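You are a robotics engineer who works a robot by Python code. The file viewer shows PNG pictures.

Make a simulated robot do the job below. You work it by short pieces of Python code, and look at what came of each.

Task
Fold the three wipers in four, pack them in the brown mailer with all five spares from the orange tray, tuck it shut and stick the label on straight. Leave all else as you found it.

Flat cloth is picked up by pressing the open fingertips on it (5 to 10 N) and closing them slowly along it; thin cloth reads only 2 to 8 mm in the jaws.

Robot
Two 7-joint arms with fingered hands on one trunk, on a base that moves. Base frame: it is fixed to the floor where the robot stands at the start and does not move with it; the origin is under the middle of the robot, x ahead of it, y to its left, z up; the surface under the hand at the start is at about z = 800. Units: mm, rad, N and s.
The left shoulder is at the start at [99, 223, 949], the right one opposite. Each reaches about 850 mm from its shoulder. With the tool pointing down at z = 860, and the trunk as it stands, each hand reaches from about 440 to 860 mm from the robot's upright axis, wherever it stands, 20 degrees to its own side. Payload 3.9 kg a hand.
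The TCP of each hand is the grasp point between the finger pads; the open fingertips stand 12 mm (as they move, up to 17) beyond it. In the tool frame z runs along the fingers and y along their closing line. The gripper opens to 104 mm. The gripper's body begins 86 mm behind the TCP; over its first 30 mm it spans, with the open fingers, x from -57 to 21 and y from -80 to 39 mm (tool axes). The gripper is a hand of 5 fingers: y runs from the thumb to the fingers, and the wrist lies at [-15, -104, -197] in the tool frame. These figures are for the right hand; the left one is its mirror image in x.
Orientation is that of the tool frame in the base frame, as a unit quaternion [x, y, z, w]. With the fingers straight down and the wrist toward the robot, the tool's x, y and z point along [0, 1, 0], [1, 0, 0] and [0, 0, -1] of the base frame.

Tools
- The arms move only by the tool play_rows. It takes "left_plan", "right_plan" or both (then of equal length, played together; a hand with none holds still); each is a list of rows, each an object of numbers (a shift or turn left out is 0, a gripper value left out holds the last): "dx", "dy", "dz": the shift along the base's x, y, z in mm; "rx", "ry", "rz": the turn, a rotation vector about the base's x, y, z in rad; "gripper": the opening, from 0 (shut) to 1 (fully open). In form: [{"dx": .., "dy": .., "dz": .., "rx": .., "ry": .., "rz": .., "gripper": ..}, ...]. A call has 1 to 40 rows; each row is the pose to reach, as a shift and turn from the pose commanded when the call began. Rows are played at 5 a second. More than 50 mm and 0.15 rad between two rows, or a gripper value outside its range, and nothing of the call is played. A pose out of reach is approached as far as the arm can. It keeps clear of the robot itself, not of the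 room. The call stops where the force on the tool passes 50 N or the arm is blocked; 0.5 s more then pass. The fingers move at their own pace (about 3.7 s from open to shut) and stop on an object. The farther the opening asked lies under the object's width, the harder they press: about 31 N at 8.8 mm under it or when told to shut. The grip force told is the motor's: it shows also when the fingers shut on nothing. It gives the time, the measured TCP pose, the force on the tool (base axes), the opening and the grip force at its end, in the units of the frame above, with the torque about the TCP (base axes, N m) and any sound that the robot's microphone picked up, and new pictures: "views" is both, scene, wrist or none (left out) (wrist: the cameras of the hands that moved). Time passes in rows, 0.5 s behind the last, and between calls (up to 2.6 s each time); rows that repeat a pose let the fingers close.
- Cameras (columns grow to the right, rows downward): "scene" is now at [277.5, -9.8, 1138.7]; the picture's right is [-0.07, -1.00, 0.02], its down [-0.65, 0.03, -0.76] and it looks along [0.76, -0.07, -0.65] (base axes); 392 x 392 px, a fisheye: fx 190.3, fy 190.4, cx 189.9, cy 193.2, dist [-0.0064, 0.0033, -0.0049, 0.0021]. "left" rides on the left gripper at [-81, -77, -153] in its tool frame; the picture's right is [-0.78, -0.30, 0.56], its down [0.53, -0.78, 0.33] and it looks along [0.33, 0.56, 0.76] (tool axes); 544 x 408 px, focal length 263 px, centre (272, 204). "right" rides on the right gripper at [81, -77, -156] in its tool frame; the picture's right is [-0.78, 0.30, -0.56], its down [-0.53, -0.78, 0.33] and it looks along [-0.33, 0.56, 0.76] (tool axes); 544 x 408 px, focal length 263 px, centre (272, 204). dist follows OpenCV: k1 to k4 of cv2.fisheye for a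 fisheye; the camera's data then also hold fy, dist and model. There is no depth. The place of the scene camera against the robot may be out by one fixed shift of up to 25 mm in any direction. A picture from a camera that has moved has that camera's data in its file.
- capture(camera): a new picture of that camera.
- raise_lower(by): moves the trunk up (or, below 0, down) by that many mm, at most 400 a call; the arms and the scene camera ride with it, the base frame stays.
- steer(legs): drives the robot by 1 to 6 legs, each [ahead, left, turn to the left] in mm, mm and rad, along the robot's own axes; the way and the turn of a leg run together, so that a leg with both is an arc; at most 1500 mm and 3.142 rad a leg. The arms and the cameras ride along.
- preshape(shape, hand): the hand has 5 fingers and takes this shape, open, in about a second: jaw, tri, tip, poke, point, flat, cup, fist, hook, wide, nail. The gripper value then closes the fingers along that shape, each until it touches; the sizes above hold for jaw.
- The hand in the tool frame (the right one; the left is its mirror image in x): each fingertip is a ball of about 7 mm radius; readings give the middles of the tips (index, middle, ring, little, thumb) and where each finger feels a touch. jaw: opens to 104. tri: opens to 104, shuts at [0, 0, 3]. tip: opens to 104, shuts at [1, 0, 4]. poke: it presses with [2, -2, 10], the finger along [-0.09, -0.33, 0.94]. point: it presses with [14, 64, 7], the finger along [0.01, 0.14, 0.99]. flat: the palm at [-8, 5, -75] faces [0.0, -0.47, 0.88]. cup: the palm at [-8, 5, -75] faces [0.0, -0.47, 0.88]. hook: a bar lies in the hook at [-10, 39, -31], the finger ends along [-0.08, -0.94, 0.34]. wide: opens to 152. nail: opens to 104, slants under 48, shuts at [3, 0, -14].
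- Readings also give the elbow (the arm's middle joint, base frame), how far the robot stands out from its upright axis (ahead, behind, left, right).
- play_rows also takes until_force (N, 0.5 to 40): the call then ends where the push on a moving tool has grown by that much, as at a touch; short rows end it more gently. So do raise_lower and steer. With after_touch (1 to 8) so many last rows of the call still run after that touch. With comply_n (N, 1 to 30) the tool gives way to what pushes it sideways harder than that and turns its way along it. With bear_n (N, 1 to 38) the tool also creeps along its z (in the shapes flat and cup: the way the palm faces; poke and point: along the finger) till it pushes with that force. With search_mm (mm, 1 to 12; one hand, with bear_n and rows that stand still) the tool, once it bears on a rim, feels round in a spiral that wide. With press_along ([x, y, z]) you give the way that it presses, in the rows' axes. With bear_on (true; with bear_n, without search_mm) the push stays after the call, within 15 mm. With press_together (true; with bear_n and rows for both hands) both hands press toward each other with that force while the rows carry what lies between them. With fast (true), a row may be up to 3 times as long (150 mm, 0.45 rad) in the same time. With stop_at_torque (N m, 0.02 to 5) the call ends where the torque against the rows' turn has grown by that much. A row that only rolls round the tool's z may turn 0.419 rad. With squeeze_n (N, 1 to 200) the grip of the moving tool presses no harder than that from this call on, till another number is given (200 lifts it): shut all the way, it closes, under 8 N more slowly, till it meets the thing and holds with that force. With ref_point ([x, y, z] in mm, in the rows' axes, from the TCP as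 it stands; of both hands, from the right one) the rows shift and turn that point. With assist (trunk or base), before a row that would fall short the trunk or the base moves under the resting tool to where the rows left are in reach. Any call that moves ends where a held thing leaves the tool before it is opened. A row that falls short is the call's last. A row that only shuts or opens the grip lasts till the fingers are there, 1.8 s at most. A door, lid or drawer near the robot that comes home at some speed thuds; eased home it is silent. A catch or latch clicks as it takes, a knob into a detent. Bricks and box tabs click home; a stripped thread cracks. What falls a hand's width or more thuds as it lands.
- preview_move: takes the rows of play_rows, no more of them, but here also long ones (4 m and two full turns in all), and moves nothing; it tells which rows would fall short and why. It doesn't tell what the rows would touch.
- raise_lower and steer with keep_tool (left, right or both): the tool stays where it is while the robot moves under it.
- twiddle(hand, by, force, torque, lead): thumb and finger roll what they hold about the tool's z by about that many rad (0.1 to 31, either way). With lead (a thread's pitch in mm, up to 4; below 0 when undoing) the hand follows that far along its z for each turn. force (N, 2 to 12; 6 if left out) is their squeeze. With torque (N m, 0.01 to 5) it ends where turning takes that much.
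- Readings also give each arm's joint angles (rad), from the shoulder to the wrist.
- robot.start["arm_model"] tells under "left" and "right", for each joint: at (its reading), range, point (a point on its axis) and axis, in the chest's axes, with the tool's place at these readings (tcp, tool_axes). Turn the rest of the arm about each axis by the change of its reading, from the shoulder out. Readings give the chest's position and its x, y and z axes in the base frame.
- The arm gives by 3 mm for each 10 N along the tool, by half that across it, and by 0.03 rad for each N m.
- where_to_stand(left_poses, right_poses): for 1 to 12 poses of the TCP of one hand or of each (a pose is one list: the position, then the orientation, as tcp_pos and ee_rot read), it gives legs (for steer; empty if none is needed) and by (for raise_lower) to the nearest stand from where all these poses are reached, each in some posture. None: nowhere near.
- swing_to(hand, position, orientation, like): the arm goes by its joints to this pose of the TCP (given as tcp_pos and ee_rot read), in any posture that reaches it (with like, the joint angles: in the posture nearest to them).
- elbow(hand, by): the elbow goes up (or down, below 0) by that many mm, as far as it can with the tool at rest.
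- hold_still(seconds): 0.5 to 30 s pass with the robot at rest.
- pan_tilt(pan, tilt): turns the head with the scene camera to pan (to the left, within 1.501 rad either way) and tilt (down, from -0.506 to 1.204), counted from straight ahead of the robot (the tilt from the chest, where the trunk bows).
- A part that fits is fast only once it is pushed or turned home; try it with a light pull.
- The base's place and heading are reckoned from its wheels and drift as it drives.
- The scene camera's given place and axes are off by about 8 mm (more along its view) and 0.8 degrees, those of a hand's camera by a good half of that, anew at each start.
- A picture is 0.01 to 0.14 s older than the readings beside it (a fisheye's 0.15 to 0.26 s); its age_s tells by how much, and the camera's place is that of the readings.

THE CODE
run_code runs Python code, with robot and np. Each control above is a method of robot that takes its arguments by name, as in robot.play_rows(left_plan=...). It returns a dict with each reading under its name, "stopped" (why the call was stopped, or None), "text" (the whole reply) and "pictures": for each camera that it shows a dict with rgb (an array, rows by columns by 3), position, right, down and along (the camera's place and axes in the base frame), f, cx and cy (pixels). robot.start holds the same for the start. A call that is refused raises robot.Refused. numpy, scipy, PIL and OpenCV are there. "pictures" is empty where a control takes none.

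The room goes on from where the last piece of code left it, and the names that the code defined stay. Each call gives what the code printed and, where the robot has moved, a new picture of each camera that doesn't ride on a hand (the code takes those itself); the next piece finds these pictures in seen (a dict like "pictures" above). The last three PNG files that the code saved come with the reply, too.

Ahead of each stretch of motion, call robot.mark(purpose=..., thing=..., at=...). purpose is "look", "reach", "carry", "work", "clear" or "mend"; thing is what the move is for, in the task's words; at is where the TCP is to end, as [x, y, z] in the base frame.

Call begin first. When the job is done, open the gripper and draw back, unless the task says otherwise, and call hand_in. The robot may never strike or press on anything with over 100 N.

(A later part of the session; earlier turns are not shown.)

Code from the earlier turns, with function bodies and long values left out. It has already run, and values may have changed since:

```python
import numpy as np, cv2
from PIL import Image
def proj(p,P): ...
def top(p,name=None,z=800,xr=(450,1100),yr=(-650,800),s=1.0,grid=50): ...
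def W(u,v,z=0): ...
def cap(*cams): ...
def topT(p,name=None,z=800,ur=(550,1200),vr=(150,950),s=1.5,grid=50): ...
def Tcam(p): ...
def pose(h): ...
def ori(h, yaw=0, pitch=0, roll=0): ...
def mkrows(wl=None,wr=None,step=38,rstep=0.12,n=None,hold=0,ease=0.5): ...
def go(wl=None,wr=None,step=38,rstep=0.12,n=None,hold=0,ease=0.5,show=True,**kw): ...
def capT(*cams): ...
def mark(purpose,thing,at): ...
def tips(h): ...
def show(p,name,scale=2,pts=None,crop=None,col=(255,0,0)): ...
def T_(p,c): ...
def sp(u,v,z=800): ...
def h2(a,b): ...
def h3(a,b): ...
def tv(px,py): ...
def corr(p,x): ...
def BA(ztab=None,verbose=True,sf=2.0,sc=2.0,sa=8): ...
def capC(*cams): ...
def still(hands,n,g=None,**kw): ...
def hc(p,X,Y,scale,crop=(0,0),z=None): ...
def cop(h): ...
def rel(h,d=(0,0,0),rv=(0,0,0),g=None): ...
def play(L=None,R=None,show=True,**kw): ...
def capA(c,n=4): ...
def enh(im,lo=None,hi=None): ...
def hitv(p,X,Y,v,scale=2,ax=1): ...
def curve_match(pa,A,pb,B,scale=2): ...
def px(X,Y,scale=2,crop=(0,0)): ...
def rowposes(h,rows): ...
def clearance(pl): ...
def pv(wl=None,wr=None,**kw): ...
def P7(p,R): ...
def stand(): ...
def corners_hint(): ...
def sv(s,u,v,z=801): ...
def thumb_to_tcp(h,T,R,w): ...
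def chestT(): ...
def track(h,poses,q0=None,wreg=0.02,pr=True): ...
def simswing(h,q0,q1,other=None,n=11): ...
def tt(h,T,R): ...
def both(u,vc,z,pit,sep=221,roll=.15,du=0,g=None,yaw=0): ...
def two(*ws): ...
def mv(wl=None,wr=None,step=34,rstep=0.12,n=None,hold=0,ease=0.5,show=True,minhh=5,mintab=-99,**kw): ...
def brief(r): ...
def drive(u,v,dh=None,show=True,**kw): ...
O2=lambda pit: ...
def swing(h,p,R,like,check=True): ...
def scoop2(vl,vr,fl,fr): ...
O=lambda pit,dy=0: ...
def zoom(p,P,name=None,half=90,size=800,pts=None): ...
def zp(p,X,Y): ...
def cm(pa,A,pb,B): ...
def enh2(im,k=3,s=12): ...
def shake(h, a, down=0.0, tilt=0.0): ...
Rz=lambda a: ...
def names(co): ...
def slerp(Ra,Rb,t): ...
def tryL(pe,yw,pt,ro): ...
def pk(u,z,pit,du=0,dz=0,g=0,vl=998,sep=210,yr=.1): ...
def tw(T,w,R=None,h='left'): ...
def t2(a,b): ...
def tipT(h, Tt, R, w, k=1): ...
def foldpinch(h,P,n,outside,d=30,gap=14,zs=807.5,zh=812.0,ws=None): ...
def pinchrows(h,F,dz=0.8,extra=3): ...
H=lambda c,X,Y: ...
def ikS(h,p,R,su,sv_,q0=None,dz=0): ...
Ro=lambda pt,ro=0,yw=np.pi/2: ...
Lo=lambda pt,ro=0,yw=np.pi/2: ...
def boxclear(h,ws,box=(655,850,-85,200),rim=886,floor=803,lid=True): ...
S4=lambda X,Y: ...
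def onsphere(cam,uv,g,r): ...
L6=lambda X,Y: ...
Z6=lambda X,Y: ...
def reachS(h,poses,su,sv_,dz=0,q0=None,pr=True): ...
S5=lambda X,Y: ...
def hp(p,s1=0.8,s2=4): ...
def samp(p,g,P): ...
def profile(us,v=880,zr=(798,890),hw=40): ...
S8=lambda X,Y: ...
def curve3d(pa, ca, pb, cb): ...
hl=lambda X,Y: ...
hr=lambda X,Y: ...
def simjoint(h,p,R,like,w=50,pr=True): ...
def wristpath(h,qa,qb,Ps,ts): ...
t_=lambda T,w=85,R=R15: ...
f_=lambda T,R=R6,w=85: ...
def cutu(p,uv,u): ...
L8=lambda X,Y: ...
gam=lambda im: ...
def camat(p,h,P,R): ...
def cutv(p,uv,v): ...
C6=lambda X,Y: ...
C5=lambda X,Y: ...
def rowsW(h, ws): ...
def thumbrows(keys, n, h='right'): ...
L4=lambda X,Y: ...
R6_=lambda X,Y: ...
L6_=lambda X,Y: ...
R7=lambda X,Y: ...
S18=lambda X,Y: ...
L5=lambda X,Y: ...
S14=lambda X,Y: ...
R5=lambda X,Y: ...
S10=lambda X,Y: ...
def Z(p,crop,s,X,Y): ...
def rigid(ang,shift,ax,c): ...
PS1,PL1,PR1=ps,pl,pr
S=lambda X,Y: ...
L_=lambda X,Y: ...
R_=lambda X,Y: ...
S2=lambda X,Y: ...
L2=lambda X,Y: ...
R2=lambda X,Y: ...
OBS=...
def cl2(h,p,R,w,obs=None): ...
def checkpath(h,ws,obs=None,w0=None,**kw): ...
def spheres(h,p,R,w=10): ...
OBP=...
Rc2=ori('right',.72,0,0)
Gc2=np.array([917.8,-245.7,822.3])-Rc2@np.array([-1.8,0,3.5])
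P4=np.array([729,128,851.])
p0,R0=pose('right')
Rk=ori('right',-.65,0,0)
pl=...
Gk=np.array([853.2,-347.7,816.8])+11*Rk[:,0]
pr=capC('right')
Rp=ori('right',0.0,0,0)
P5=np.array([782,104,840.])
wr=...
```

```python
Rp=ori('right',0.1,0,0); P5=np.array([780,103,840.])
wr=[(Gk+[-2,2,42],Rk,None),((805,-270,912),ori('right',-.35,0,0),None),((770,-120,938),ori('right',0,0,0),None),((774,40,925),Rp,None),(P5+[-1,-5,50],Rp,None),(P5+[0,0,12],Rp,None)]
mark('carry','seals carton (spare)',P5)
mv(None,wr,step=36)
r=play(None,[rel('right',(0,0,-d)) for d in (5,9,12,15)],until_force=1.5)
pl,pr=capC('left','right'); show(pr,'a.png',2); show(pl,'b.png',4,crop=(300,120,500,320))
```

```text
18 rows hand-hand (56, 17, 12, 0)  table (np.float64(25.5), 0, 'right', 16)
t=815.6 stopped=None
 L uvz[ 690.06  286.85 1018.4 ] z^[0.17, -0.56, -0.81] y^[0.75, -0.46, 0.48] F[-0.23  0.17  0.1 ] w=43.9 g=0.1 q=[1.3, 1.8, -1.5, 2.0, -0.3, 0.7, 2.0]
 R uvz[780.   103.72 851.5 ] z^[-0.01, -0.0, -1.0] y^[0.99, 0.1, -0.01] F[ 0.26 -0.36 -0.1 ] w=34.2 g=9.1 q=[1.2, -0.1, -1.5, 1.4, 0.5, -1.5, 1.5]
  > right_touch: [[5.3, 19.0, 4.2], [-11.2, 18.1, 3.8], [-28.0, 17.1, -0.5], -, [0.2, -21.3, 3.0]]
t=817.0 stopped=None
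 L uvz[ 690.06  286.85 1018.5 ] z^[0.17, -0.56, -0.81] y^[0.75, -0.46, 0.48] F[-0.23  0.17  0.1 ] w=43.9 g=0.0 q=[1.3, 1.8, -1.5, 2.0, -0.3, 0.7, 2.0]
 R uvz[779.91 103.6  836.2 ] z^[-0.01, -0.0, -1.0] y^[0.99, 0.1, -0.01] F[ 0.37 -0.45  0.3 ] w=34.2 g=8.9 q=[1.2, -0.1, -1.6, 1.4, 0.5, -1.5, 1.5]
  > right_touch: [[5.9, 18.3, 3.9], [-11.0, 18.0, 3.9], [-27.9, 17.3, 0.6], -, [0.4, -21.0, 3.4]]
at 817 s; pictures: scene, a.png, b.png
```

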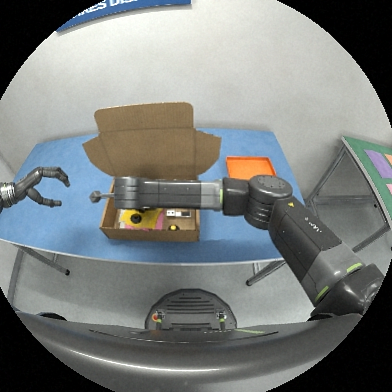

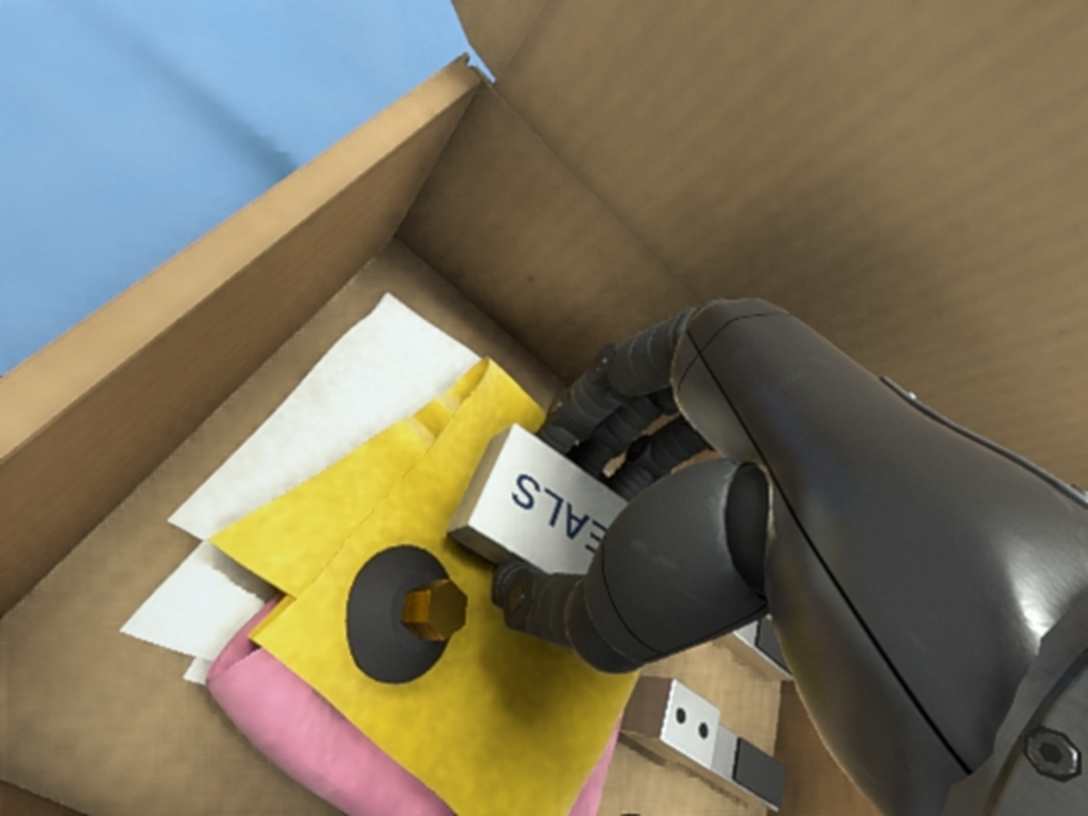

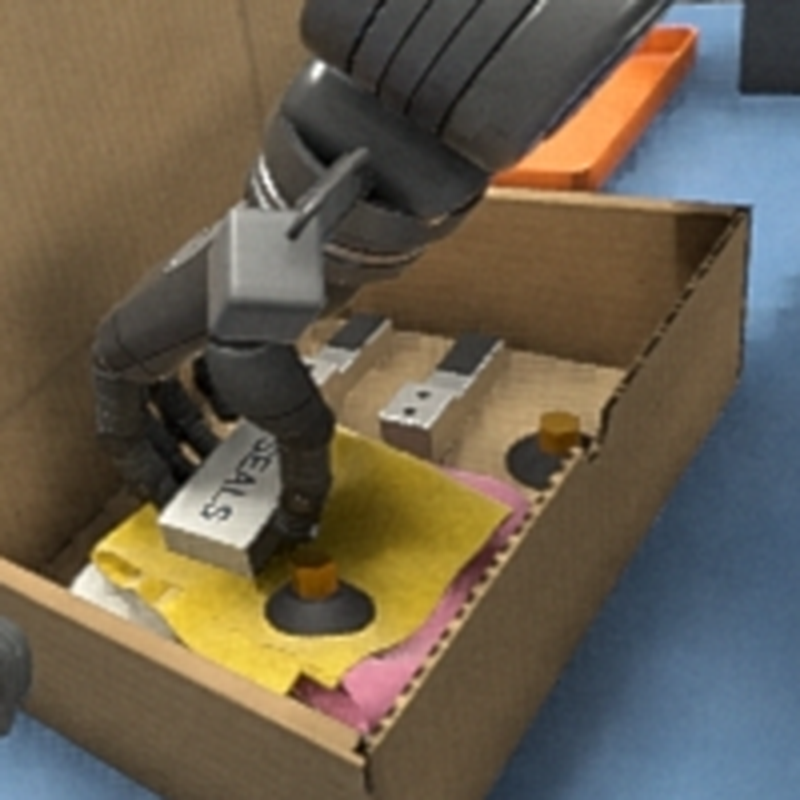

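```python
def front(p,name,u,vr,zr,s=2.5,grid=50):
    zs=np.arange(zr[1],zr[0],-1/s); vs=np.arange(vr[1],vr[0],-1/s); Zg,Vg=np.meshgrid(zs,vs,indexing='ij')
    uv=np.nan_to_num(proj(p,np.stack([np.full_like(Zg,u),Vg,Zg],-1)),nan=-10).astype(np.float32); im=cv2.remap(p['rgb'],uv[...,0],uv[...,1],cv2.INTER_CUBIC); ov=im.copy()
    for z in range(int(np.ceil(zr[0]/grid)*grid),int(zr[1])+1,grid): r_=int(round((zr[1]-z)*s)); cv2.line(ov,(0,r_),(im.shape[1],r_),(255,0,0),1); cv2.putText(im,str(z),(2,r_-2),0,.4,(255,0,0),1)
    for v in range(int(np.ceil(vr[0]/grid)*grid),int(vr[1])+1,grid): c_=int(round((vr[1]-v)*s)); cv2.line(ov,(c_,0),(c_,im.shape[0]),(255,0,0),1); cv2.putText(im,str(v),(c_+2,12),0,.4,(255,0,0),1)
    im=cv2.addWeighted(im,.8,ov,.2,0); Image.fromarray(im).save(name)
front(PS1,'a.png',853,(-160,300),(860,1180)); front(PL1,'b.png',853,(-160,300),(860,1180))
ps=capC('scene'); front(ps,'c.png',853,(-160,300),(860,1180))
```

```text
at 817 s; pictures: a.png, b.png, c.png
```

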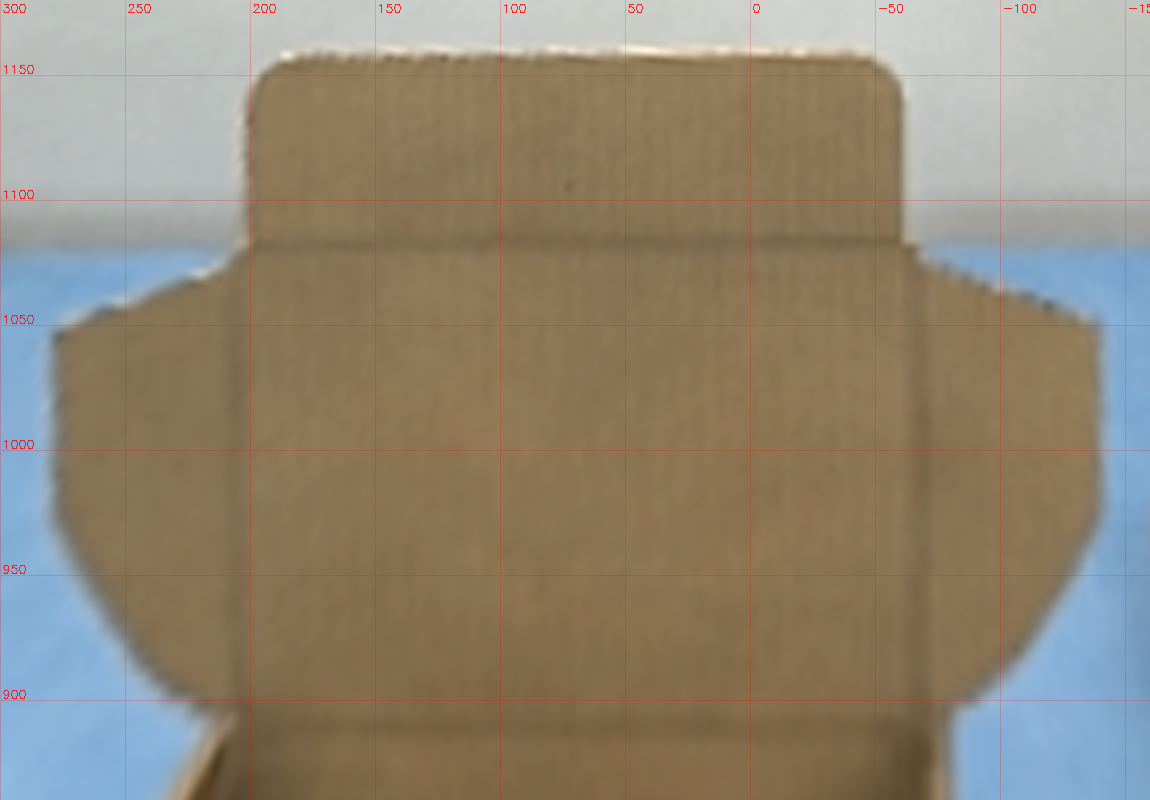

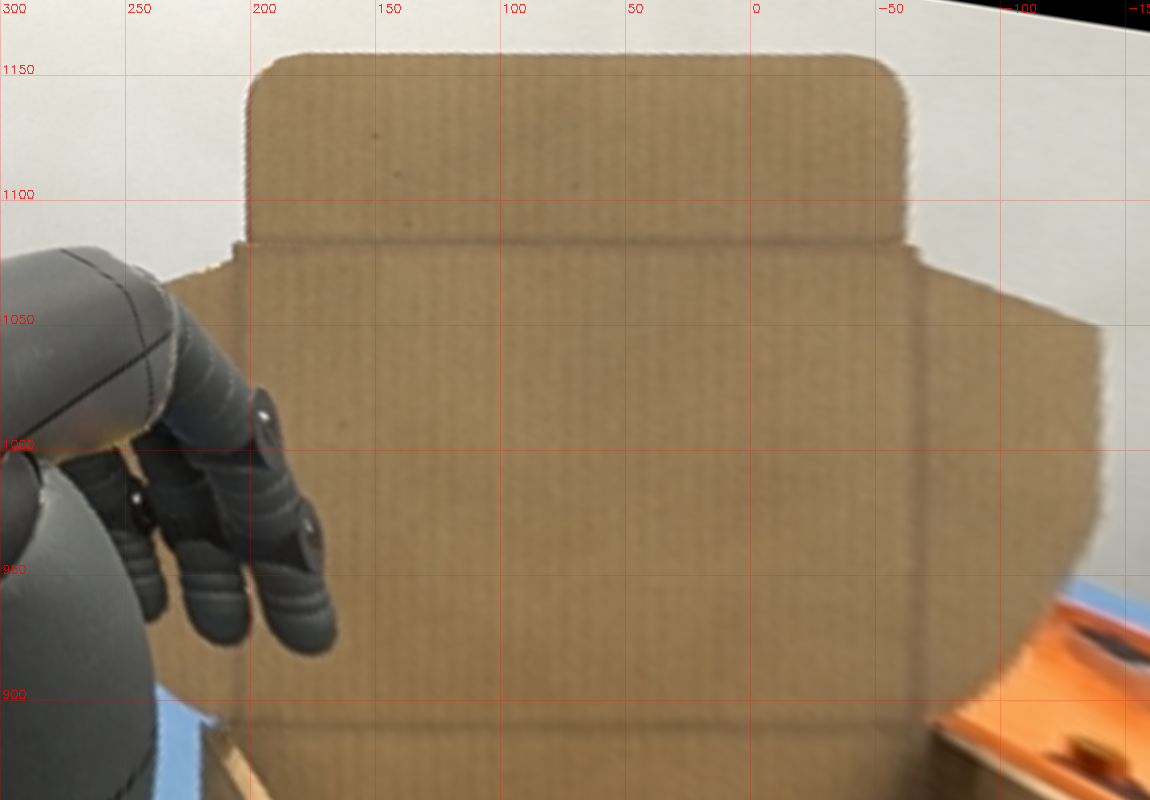

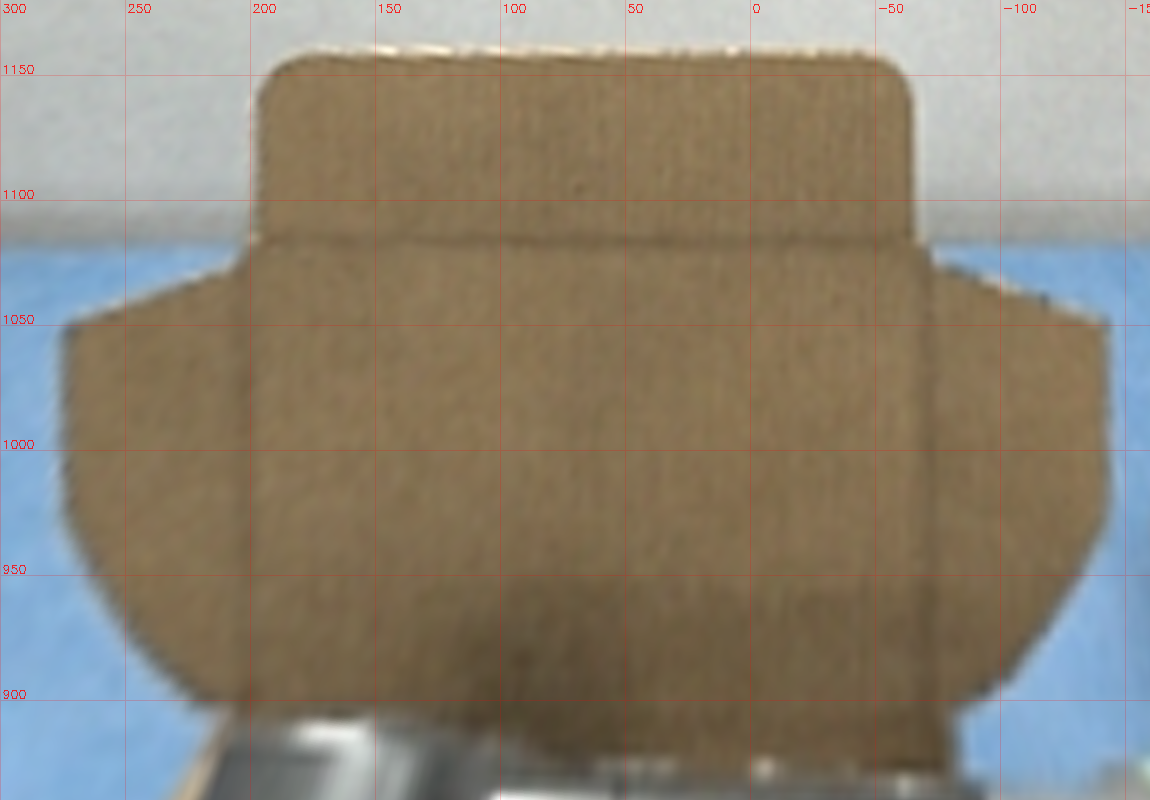

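```python
HU,HZ,LL=854.5,890.,193.; VL,VR=205.5,-67.
LIDOBS=[((657,660),(-80,216),(800,887),'front'),((657,858),(208,216),(800,887),'left'),((657,858),(-80,-72),(800,887),'right'),((852.5,856),(-80,216),(800,890),'back'),((852.5,856),(-67,206),(890,1083),'lid'),((852.5,856),(-62,201),(1083,1158.5),'tuck'),((852.5,856),(-141,279),(930,1060),'dust'),((625,755),(-490,-365),(800,885),'printer')]
def fT(h,Tt,R,w,k=1): return tipT(h,Tt,R,w,k)
p0,R0=pose('right')
RT=ori('right',.15,.35,.15); W0=50
hook=fT('right',(865.5,10,1139),RT,W0); print(hook, cl2('right',hook,RT,W0,LIDOBS))
RSL=ori('left',0,.7,np.pi/2); stop=fT('left',(840,150,1020),RSL,W0); print(stop, cl2('left',stop,RSL,W0,LIDOBS))
wr=[(p0+[-3,0,50],R0,49),((770,75,960),ori('right',.15,.15,.1),W0),((775,35,1100),ori('right',.15,.3,.15),W0),(hook+[-28,0,42],RT,W0),(hook+[1,0,36],RT,W0),(hook,RT,W0)]
pl0,Rl0=pose('left')
wl=[(pl0,Rl0,44),(pl0+[5,5,0],ori('left',.5,.5,.5),W0),((715,270,1020),ori('left',.35,.55,.85),W0),((755,215,1025),ori('left',.15,.62,1.25),W0),(stop+[-22,8,0],RSL,W0),(stop,RSL,W0)]
reachS('right',wr,330,-59); reachS('left',wl,330,-59)
print(checkpath('right',wr,LIDOBS),checkpath('left',wl,LIDOBS)); pv(wl,wr)
```

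```text
[ 832.28   15.34 1133.47] {'tuck': (-1, 12), 'lid': (49, 13), 'dust': (68, 16)}
[ 808.44  154.2  1007.8 ] {'dust': (-16, 8), 'lid': (-10, 10), 'tuck': (34, 9)}
0 [1.39, -0.09, -1.64, 1.48, 0.72, -1.47, 1.56] e=0,0.00 
1 [1.55, 0.08, -1.65, 1.81, 0.7, -1.46, 1.7] e=0,0.00 
2 [1.91, 0.24, -1.61, 1.99, 0.89, -1.41, 1.75] e=0,0.00 
3 [2.02, 0.31, -1.54, 1.9, 1.01, -1.37, 1.58] e=0,0.00 
4 [1.95, 0.31, -1.52, 1.81, 0.96, -1.33, 1.51] e=0,0.00 
5 [1.87, 0.31, -1.54, 1.86, 0.87, -1.34, 1.55] e=0,0.00 
0 [0.64, 1.83, -0.97, 1.97, -0.02, 0.65, 1.76] e=0,0.00 
1 [0.38, 1.85, -0.79, 1.91, 0.16, 0.72, 1.67] e=0,0.00 
2 [0.2, 1.65, -0.6, 1.78, 0.21, 0.85, 1.81] e=0,0.00 
3 [0.6, 1.36, -0.96, 1.69, 0.3, 0.87, 1.85] e=0,0.00 
4 [0.66, 1.07, -1.06, 1.51, 0.43, 0.99, 1.73] e=0,0.00 
5 [0.75, 1.02, -1.12, 1.44, 0.43, 0.99, 1.74] e=0,0.00 
(-1, 'tuck', 12, 12, [832.0, 15.0, 1133.0]) (-16, 'dust', 8, 10, [808.0, 154.0, 1008.0])
15 rows: every row is in reach || hand-hand (55, 0, 12, 0)  table (np.float64(44.5), 0, 'right', 16)
at 817 s; pictures: scene
```

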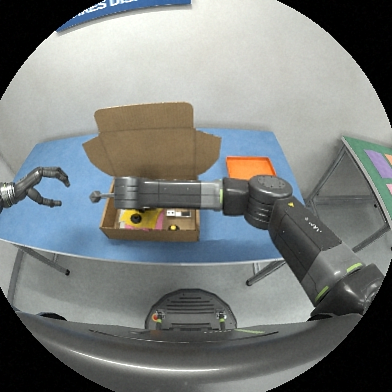

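```python
RT=ori('right',.0,.35,.15)
hook=fT('right',(866.5,5,1139),RT,W0); print(hook, cl2('right',hook,RT,W0,LIDOBS))
RSL=ori('left',-.75,0,1.45); print(np.round(RSL,2).T); stop=fT('left',(841,160,1020),RSL,W0); print(stop, cl2('left',stop,RSL,W0,LIDOBS))
wr=[(p0+[-3,0,50],R0,49),((770,65,960),ori('right',.1,.15,.1),W0),((775,20,1100),ori('right',.05,.3,.15),W0),(hook+[-30,0,42],RT,W0),(hook+[0,0,37],RT,W0),(hook,RT,W0)]
wl=[(pl0,Rl0,44),(pl0+[5,5,0],slerp(Rl0,RSL,.12),W0),((715,275,1018),slerp(Rl0,RSL,.45),W0),((755,215,1026),slerp(Rl0,RSL,.8),W0),(stop+[-24,12,0],RSL,W0),(stop,RSL,W0)]
reachS('right',wr,330,-59); reachS('left',wl,330,-59)
print(checkpath('right',wr,LIDOBS),checkpath('left',wl,LIDOBS)); pv(wl,wr)
```

```text
[ 834.45   15.25 1133.47] {'tuck': (2, 15), 'lid': (50, 13), 'dust': (67, 16)}
[[-0.08  0.09 -0.99]
 [ 0.73  0.68  0.  ]
 [ 0.68 -0.73 -0.12]]
[ 815.65  140.27 1031.43] {'lid': (1, 20), 'dust': (1, 20), 'tuck': (37, 19)}
0 [1.39, -0.09, -1.64, 1.48, 0.72, -1.47, 1.56] e=0,0.00 
1 [1.58, 0.09, -1.68, 1.83, 0.71, -1.48, 1.76] e=0,0.00 
2 [1.97, 0.24, -1.66, 2.01, 0.93, -1.46, 1.85] e=0,0.00 
3 [2.1, 0.24, -1.62, 1.87, 1.05, -1.45, 1.74] e=0,0.00 
4 [2.04, 0.24, -1.6, 1.78, 0.99, -1.42, 1.66] e=0,0.00 
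5 [1.96, 0.24, -1.63, 1.82, 0.9, -1.43, 1.71] e=0,0.00 
0 [0.64, 1.83, -0.97, 1.97, -0.02, 0.65, 1.76] e=0,0.00 
1 [0.48, 1.87, -0.93, 1.97, 0.3, 0.64, 1.59] e=0,0.00 
2 [0.5, 1.82, -1.07, 2.07, 0.95, 0.54, 1.3] e=0,0.00 
3 [0.31, 1.61, -0.85, 2.29, 2.12, 0.56, 0.46] e=0,0.00 
4 [0.88, 1.28, -1.35, 2.35, 2.63, 0.91, 0.09] e=0,0.00 
5 [1.02, 1.21, -1.46, 2.29, 2.67, 0.92, 0.09] e=0,0.00 
(2, 'tuck', 15, 12, [834.0, 15.0, 1133.0]) (1, 'lid', 20, 14, [816.0, 140.0, 1031.0])
17 rows: every row is in reach || hand-hand (55, 0, 12, 0)  table (np.float64(44.7), 0, 'right', 16)
at 817 s; pictures: scene
```

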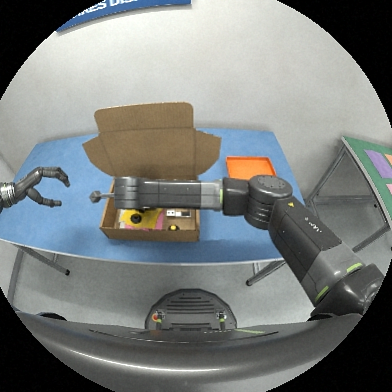

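```python
RSL=ori('left',-.25,0,1.2)
stop=fT('left',(835,150,1020),RSL,W0); d_=cl2('left',stop,RSL,W0,LIDOBS); print(stop,d_)
stop=stop+[list(d_.values())[0][0]-1,0,0]; print(stop,cl2('left',stop,RSL,W0,LIDOBS))
wl=[(pl0,Rl0,44),(pl0+[5,8,0],slerp(Rl0,RSL,.12),W0),((720,275,1018),slerp(Rl0,RSL,.45),W0),((760,210,1026),slerp(Rl0,RSL,.8),W0),(stop+[-20,12,0],RSL,W0),(stop,RSL,W0)]
def flapP(h,phi,thd=90,s=135,d=50,off=9.):
    # middle of the pushing fingertip for dust-flap angle phi and lid angle thd (degrees)
    sg=1 if h=='left' else -1; f=np.radians(phi); t=np.radians(thd)
    along=np.array([-np.cos(t),0,np.sin(t)]); inn=np.array([-np.sin(t),0,-np.cos(t)]); outv=np.array([0,sg,0.])
    e=np.cos(f)*outv+np.sin(f)*inn; n=-np.cos(f)*inn+np.sin(f)*outv
    return np.array([HU,VL if h=='left' else VR,HZ])+s*along+d*e+off*n
RH={h:ori(h,0,0,1.2) for h in ('left','right')}
for h in ('left','right'):
    ws=[(fT(h,flapP(h,f,t),RH[h],W0,0),RH[h]) for f,t in [(0,90),(45,90),(93,90),(93,65),(93,40)]]
    print(h,[np.round(w[0]).tolist() for w in ws]); reachS(h,(wl if h=='left' else wr[-1:])+ws,330,-59)
print(checkpath('right',wr,LIDOBS),checkpath('left',wl,LIDOBS)); pv(wl,wr)
```

```text
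[ 804.01  142.01 1031.77] {'lid': (1, 19), 'dust': (1, 19), 'tuck': (25, 9)}
[ 804.01  142.01 1031.77] {'lid': (1, 19), 'dust': (1, 19), 'tuck': (25, 9)}
left [[832.0, 261.0, 1021.0], [794.0, 253.0, 1021.0], [772.0, 217.0, 1021.0], [720.0, 217.0, 987.0], [687.0, 217.0, 934.0]]
0 [0.64, 1.83, -0.97, 1.97, -0.02, 0.65, 1.76] e=0,0.00 
1 [0.39, 1.88, -0.82, 1.94, 0.2, 0.67, 1.68] e=0,0.00 
2 [0.12, 1.87, -0.61, 1.95, 0.48, 0.57, 1.76] e=0,0.00 
3 [-0.33, 1.81, -0.11, 2.07, 0.91, 0.28, 1.71] e=0,0.00 
4 [-0.67, 2.03, 0.17, 2.15, 1.9, 0.39, 1.07] e=0,0.00 
5 [-0.77, 2.11, 0.26, 2.1, 1.96, 0.42, 1.07] e=0,0.00 
6 [-0.87, 2.16, 0.15, 1.52, 0.84, 0.85, 2.17] e=0,0.00 
7 [-0.72, 2.06, 0.06, 1.68, 0.77, 0.77, 2.13] e=0,0.00 
8 [-0.64, 2.02, 0.04, 1.84, 0.81, 0.64, 2.05] e=0,0.00 
9 [-0.49, 1.86, -0.15, 1.96, 0.69, 0.58, 1.98] e=0,0.00 
10 [-0.08, 1.6, -0.56, 1.96, 0.33, 0.51, 2.11] e=0,0.00 
right [[832.0, -123.0, 1021.0], [794.0, -114.0, 1021.0], [772.0, -79.0, 1021.0], [720.0, -79.0, 987.0], [687.0, -79.0, 934.0]]
0 [1.93, 0.24, -1.6, 1.82, 0.89, -1.45, 1.7] e=0,0.00 
1 [0.93, 0.95, -1.04, 1.93, 1.25, -0.38, 1.3] e=0,0.00 
2 [0.66, 0.9, -0.76, 2.08, 1.09, -0.53, 1.36] e=0,0.00 
3 [0.52, 0.71, -0.6, 2.16, 0.91, -0.72, 1.39] e=0,0.00 
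4 [0.26, 0.69, -0.5, 2.29, 0.8, -0.72, 1.34] e=0,0.00 
5 [0.06, 0.69, -0.51, 2.28, 0.73, -0.58, 1.25] e=0,0.00 
(2, 'tuck', 15, 12, [834.0, 15.0, 1133.0]) (1, 'lid', 19, 10, [804.0, 142.0, 1032.0])
15 rows: every row is in reach || hand-hand (55, 0, 12, 0)  table (np.float64(44.8), 0, 'right', 16)
at 817 s; pictures: scene
```

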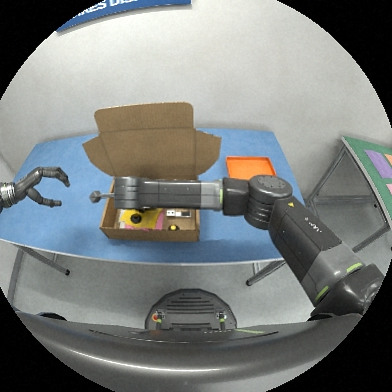

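```python
mark('clear','seals carton (spare)',p0+[0,0,50])
r=play(None,[rel('right',g=49),rel('right',(0,0,1),g=49),rel('right',(0,0,7),g=49)],squeeze_n=200)
mark('reach','tuck flap of the mailer',hook)
mv(wl,wr,step=34)
ps,pl,pr=capC('scene','left','right')
show(ps,'a.png',2.5); show(pl,'b.png',2); show(pr,'c.png',2)
print(np.round(tips('right')),np.round(tips('left')))
```

```text
t=818.9 stopped=None
 L uvz[ 689.96  286.83 1018.6 ] z^[0.17, -0.56, -0.81] y^[0.75, -0.46, 0.48] F[-0.03  0.2  -0.1 ] w=43.9 g=0.0 q=[1.3, 1.8, -1.5, 2.0, -0.3, 0.7, 2.0]
 R uvz[779.98 103.82 843.1 ] z^[-0.01, -0.0, -1.0] y^[0.99, 0.1, -0.01] F[ 0.16 -0.38  0.  ] w=48.8 g=0.1 q=[1.2, -0.1, -1.5, 1.4, 0.5, -1.5, 1.5]
16 rows hand-hand (55, 0, 12, 0)  table (np.float64(49.2), 0, 'right', 16)
t=823.9 stopped=None
 L uvz[ 804.23  141.   1031.9 ] z^[0.23, -0.9, -0.36] y^[0.97, 0.25, -0.0] F[-1.38 -0.22 -0.7 ] w=49.6 g=0.0 q=[1.6, 1.3, -1.9, 2.1, -0.2, -0.1, 3.0]
 R uvz[ 835.45   14.33 1134.  ] z^[0.34, 0.15, -0.93] y^[0.94, -0.0, 0.34] F[ 1.51  0.04 -0.1 ] w=49.5 g=0.1 q=[1.7, 0.2, -1.4, 1.8, 0.7, -1.6, 1.6]
  > left_touch: [-, [10.1, 63.0, -32.8], -, -, -]
  > right_touch: [-, -, -, [-43.0, 30.6, -19.8], -]
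[[ 867.   21. 1142.]
 [ 867.    4. 1140.]
 [ 867.  -13. 1140.]
 [ 866.  -29. 1153.]
 [ 805.   15. 1120.]] [[ 836.  143. 1036.]
 [ 834.  150. 1021.]
 [ 833.  159. 1006.]
 [ 830.  175.  996.]
 [ 773.  130. 1030.]]
at 824 s; pictures: scene, a.png, b.png, c.png
```

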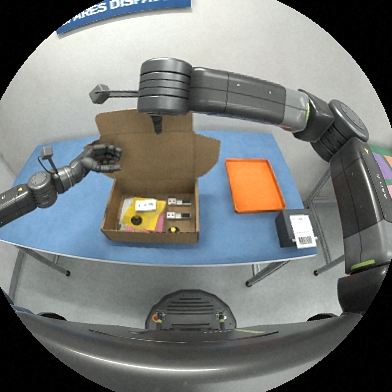

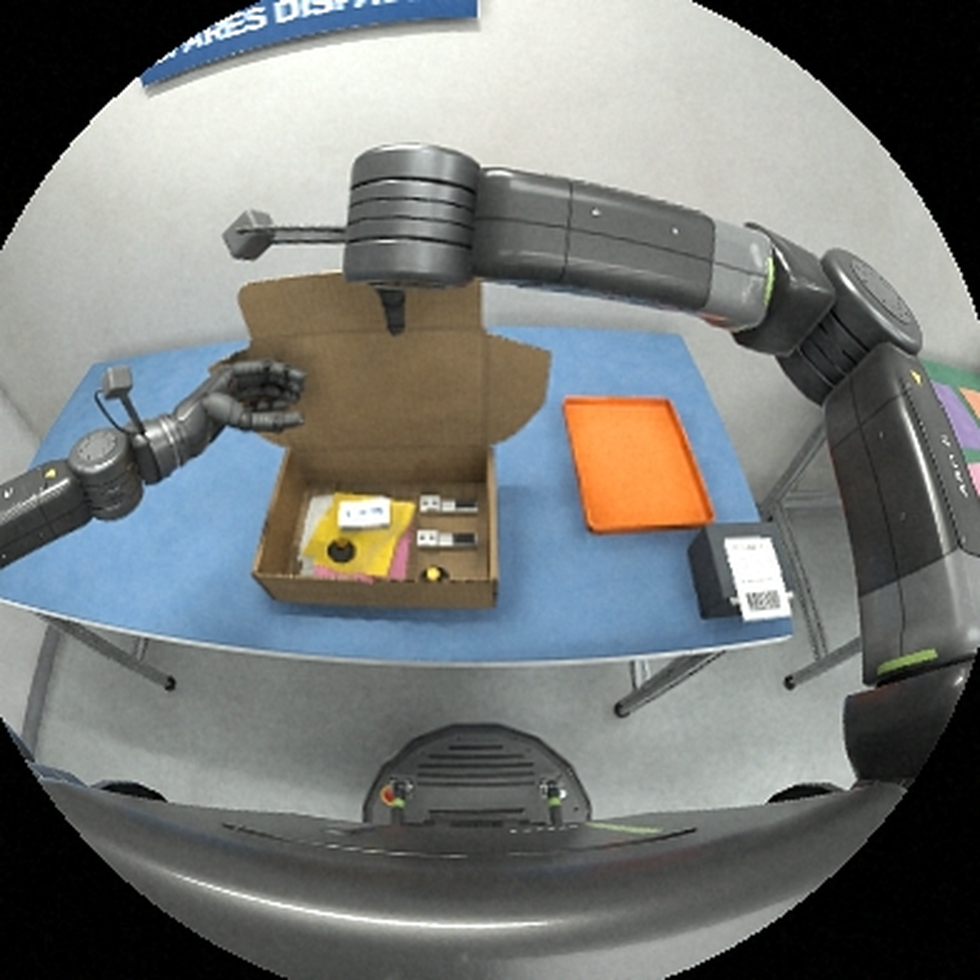

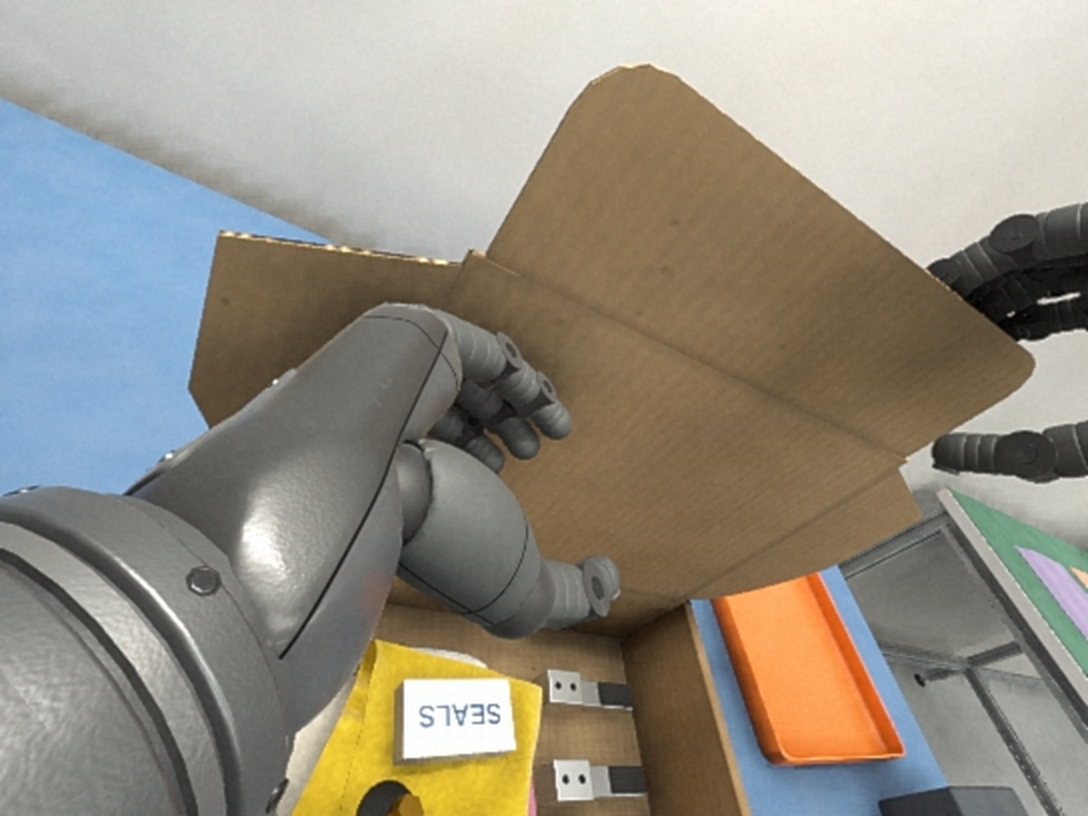

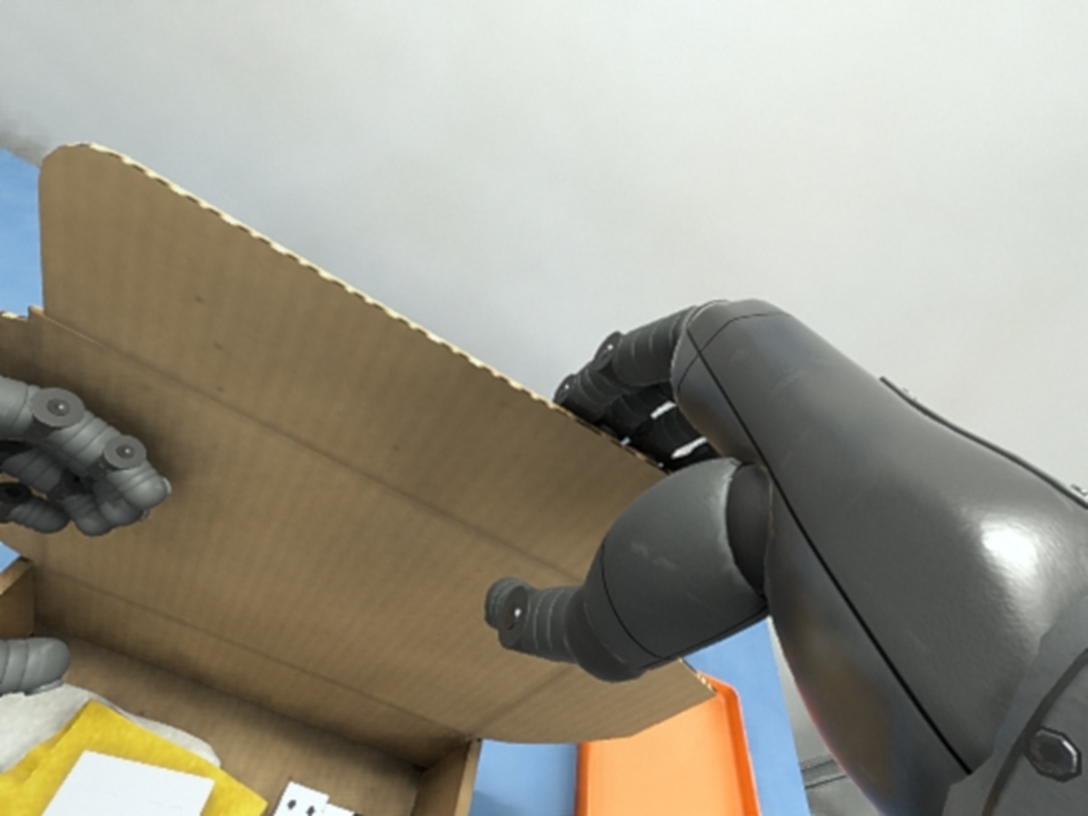

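```python
def tuckP(phi,thd=90,r=57,off=9.,v=4.):
    t=np.radians(thd); a=t-np.radians(phi)
    cr=np.array([HU-LL*np.cos(t),v,HZ+LL*np.sin(t)]); e=np.array([-np.cos(a),0,np.sin(a)]); n=np.array([np.sin(a),0,np.cos(a)])
    return cr+r*e+off*n
pl0,Rl0=pose('left'); pr0,Rr0=pose('right')
phs=np.linspace(0,103,13)[1:]
wr=[(fT('right',tuckP(f,90.8),RT,W0),RT,W0) for f in phs]
wl=[(pl0+np.array([-2,0,-16.])*min(1,(i+1)/5),Rl0,W0) for i in range(len(phs))]
print(np.round([w[0] for w in wr]))
rl,rr=rowsW('left',wl),rowsW('right',wr)
t=robot.preview_move(left_plan=rl,right_plan=rr)['text']; print([l for l in t.split('\n') if 'fingertips at' not in l], clearance(dict(left_plan=rl,right_plan=rr)))
if 'every row is in reach' in t:
    mark('work','tuck flap of the mailer',wr[-1][0]); r=play(rl,rr,until_force=12)
    ps,pl,pr=capC('scene','left','right')
    show(ps,'a.png',2.5); show(pl,'b.png',2); show(pr,'c.png',2)
```

```text
[[ 826.   14. 1135.]
 [ 818.   14. 1135.]
 [ 809.   14. 1133.]
 [ 801.   14. 1130.]
 [ 794.   14. 1126.]
 [ 787.   14. 1121.]
 [ 781.   14. 1114.]
 [ 776.   14. 1107.]
 [ 772.   14. 1100.]
 [ 769.   14. 1091.]
 [ 768.   14. 1083.]
 [ 768.   14. 1074.]]
['every row is in reach'] hand-hand (111, 11, 16, 16)  table (np.float64(173.4), 11, 'left', 15)
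t=828.6 stopped=None
 L uvz[ 800.65  141.84 1015.  ] z^[0.23, -0.9, -0.36] y^[0.97, 0.25, -0.0] F[-3.87  0.8  -2.6 ] w=48.5 g=0.0 q=[1.4, 1.4, -1.7, 2.1, -0.2, -0.1, 2.9]
 R uvz[ 767.42   14.23 1076.3 ] z^[0.34, 0.15, -0.93] y^[0.94, -0.01, 0.35] F[ 4.23 -1.15  4.4 ] w=50.3 g=0.0 q=[1.6, 0.2, -1.5, 2.1, 0.6, -1.8, 1.8]
  > left_touch: [[-10.9, 44.6, -8.1], [7.1, 60.1, -33.6], -, -, -]
  > right_touch: [[6.1, 27.8, 5.5], -, -, -, -]
at 829 s; pictures: scene, a.png, b.png, c.png
```

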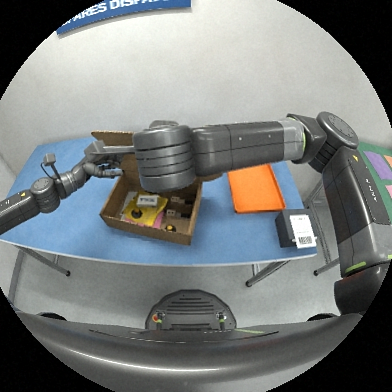

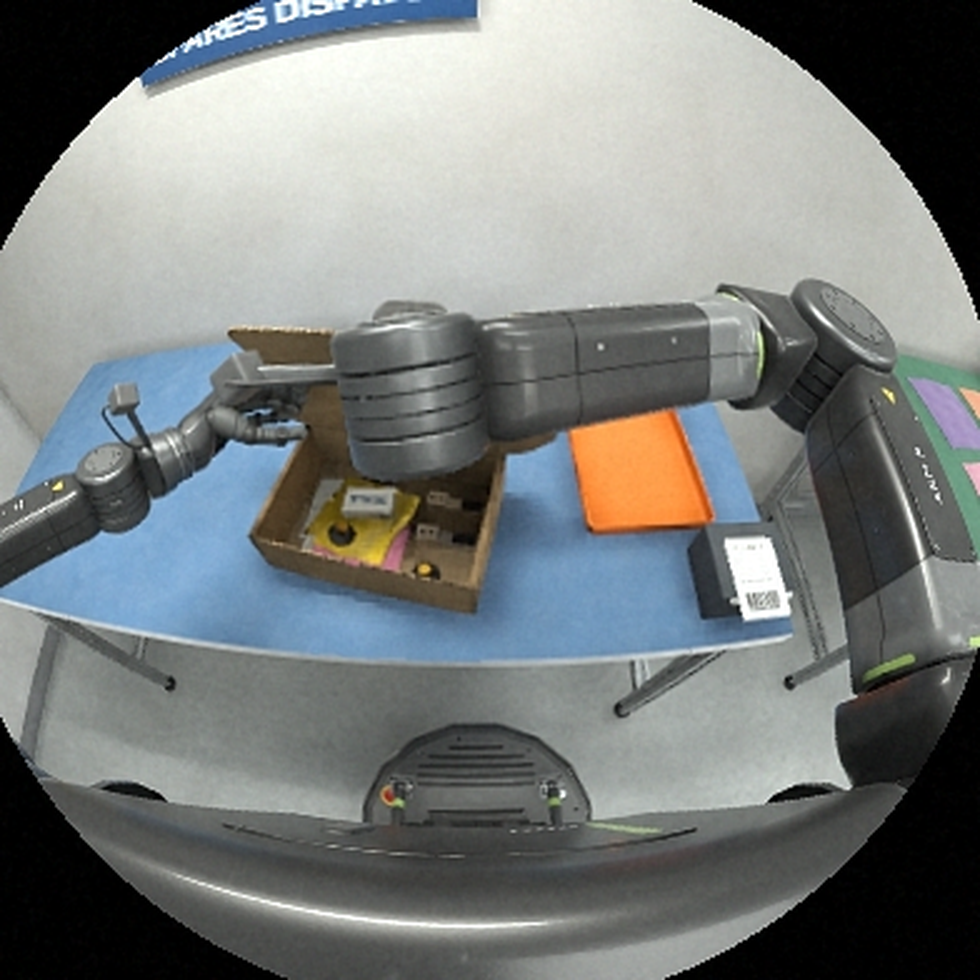

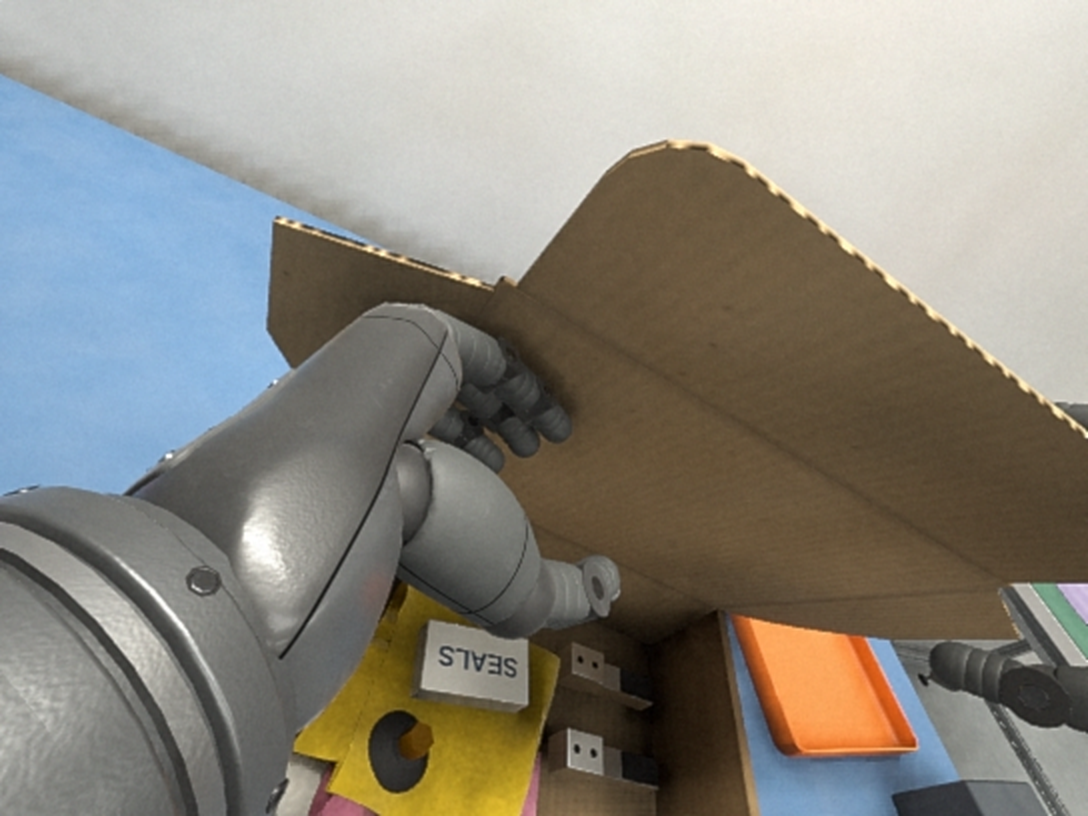

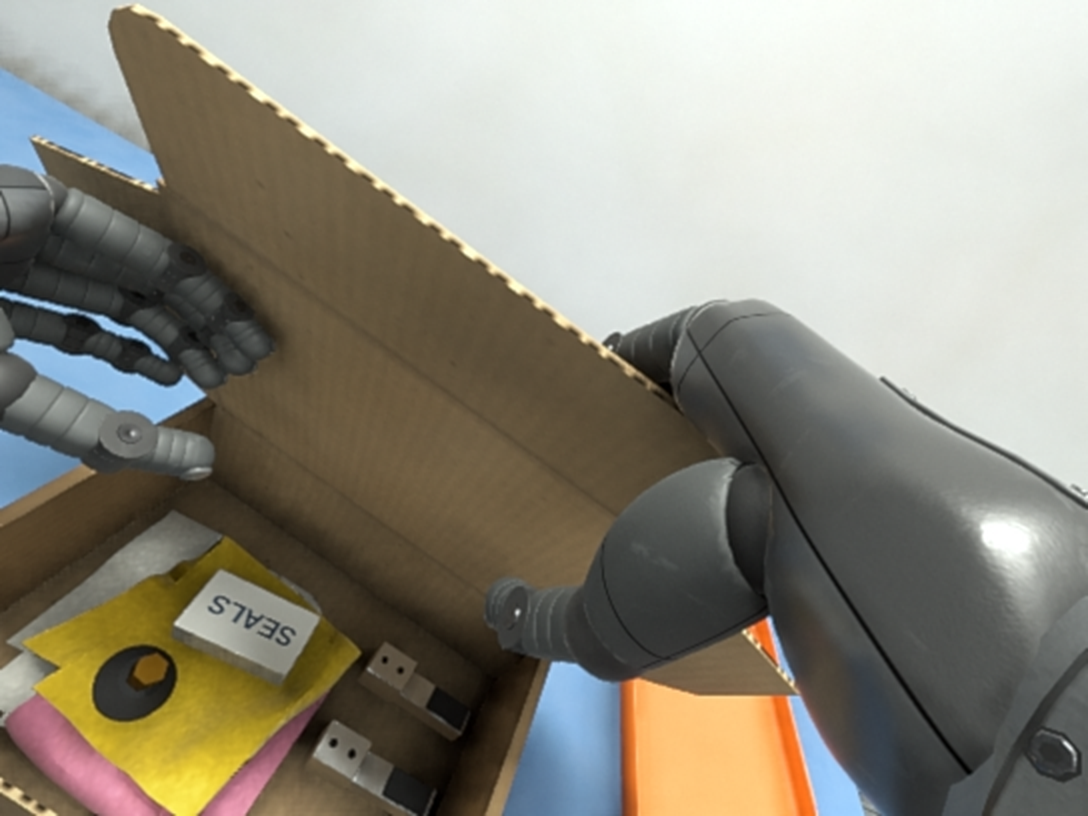

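```python
ps,pl,pr=capA('scene',4),capA('left',2),capA('right',2)
im=show(ps,None,7,crop=(80,120,230,260)); Image.fromarray(gam(im)).save('a.png')
Image.fromarray(gam(show(pl,None,2))).save('b.png'); Image.fromarray(gam(show(pr,None,2))).save('c.png')
print(np.round(tips('right')),np.round(tips('left')))
```

```text
[[ 799.   21. 1084.]
 [ 799.    3. 1083.]
 [ 800.  -13. 1083.]
 [ 798.  -30. 1095.]
 [ 737.   15. 1062.]] [[ 831.  144. 1020.]
 [ 833.  150. 1003.]
 [ 830.  160.  989.]
 [ 827.  176.  979.]
 [ 770.  131. 1013.]]
at 829 s; pictures: a.png, b.png, c.png
```

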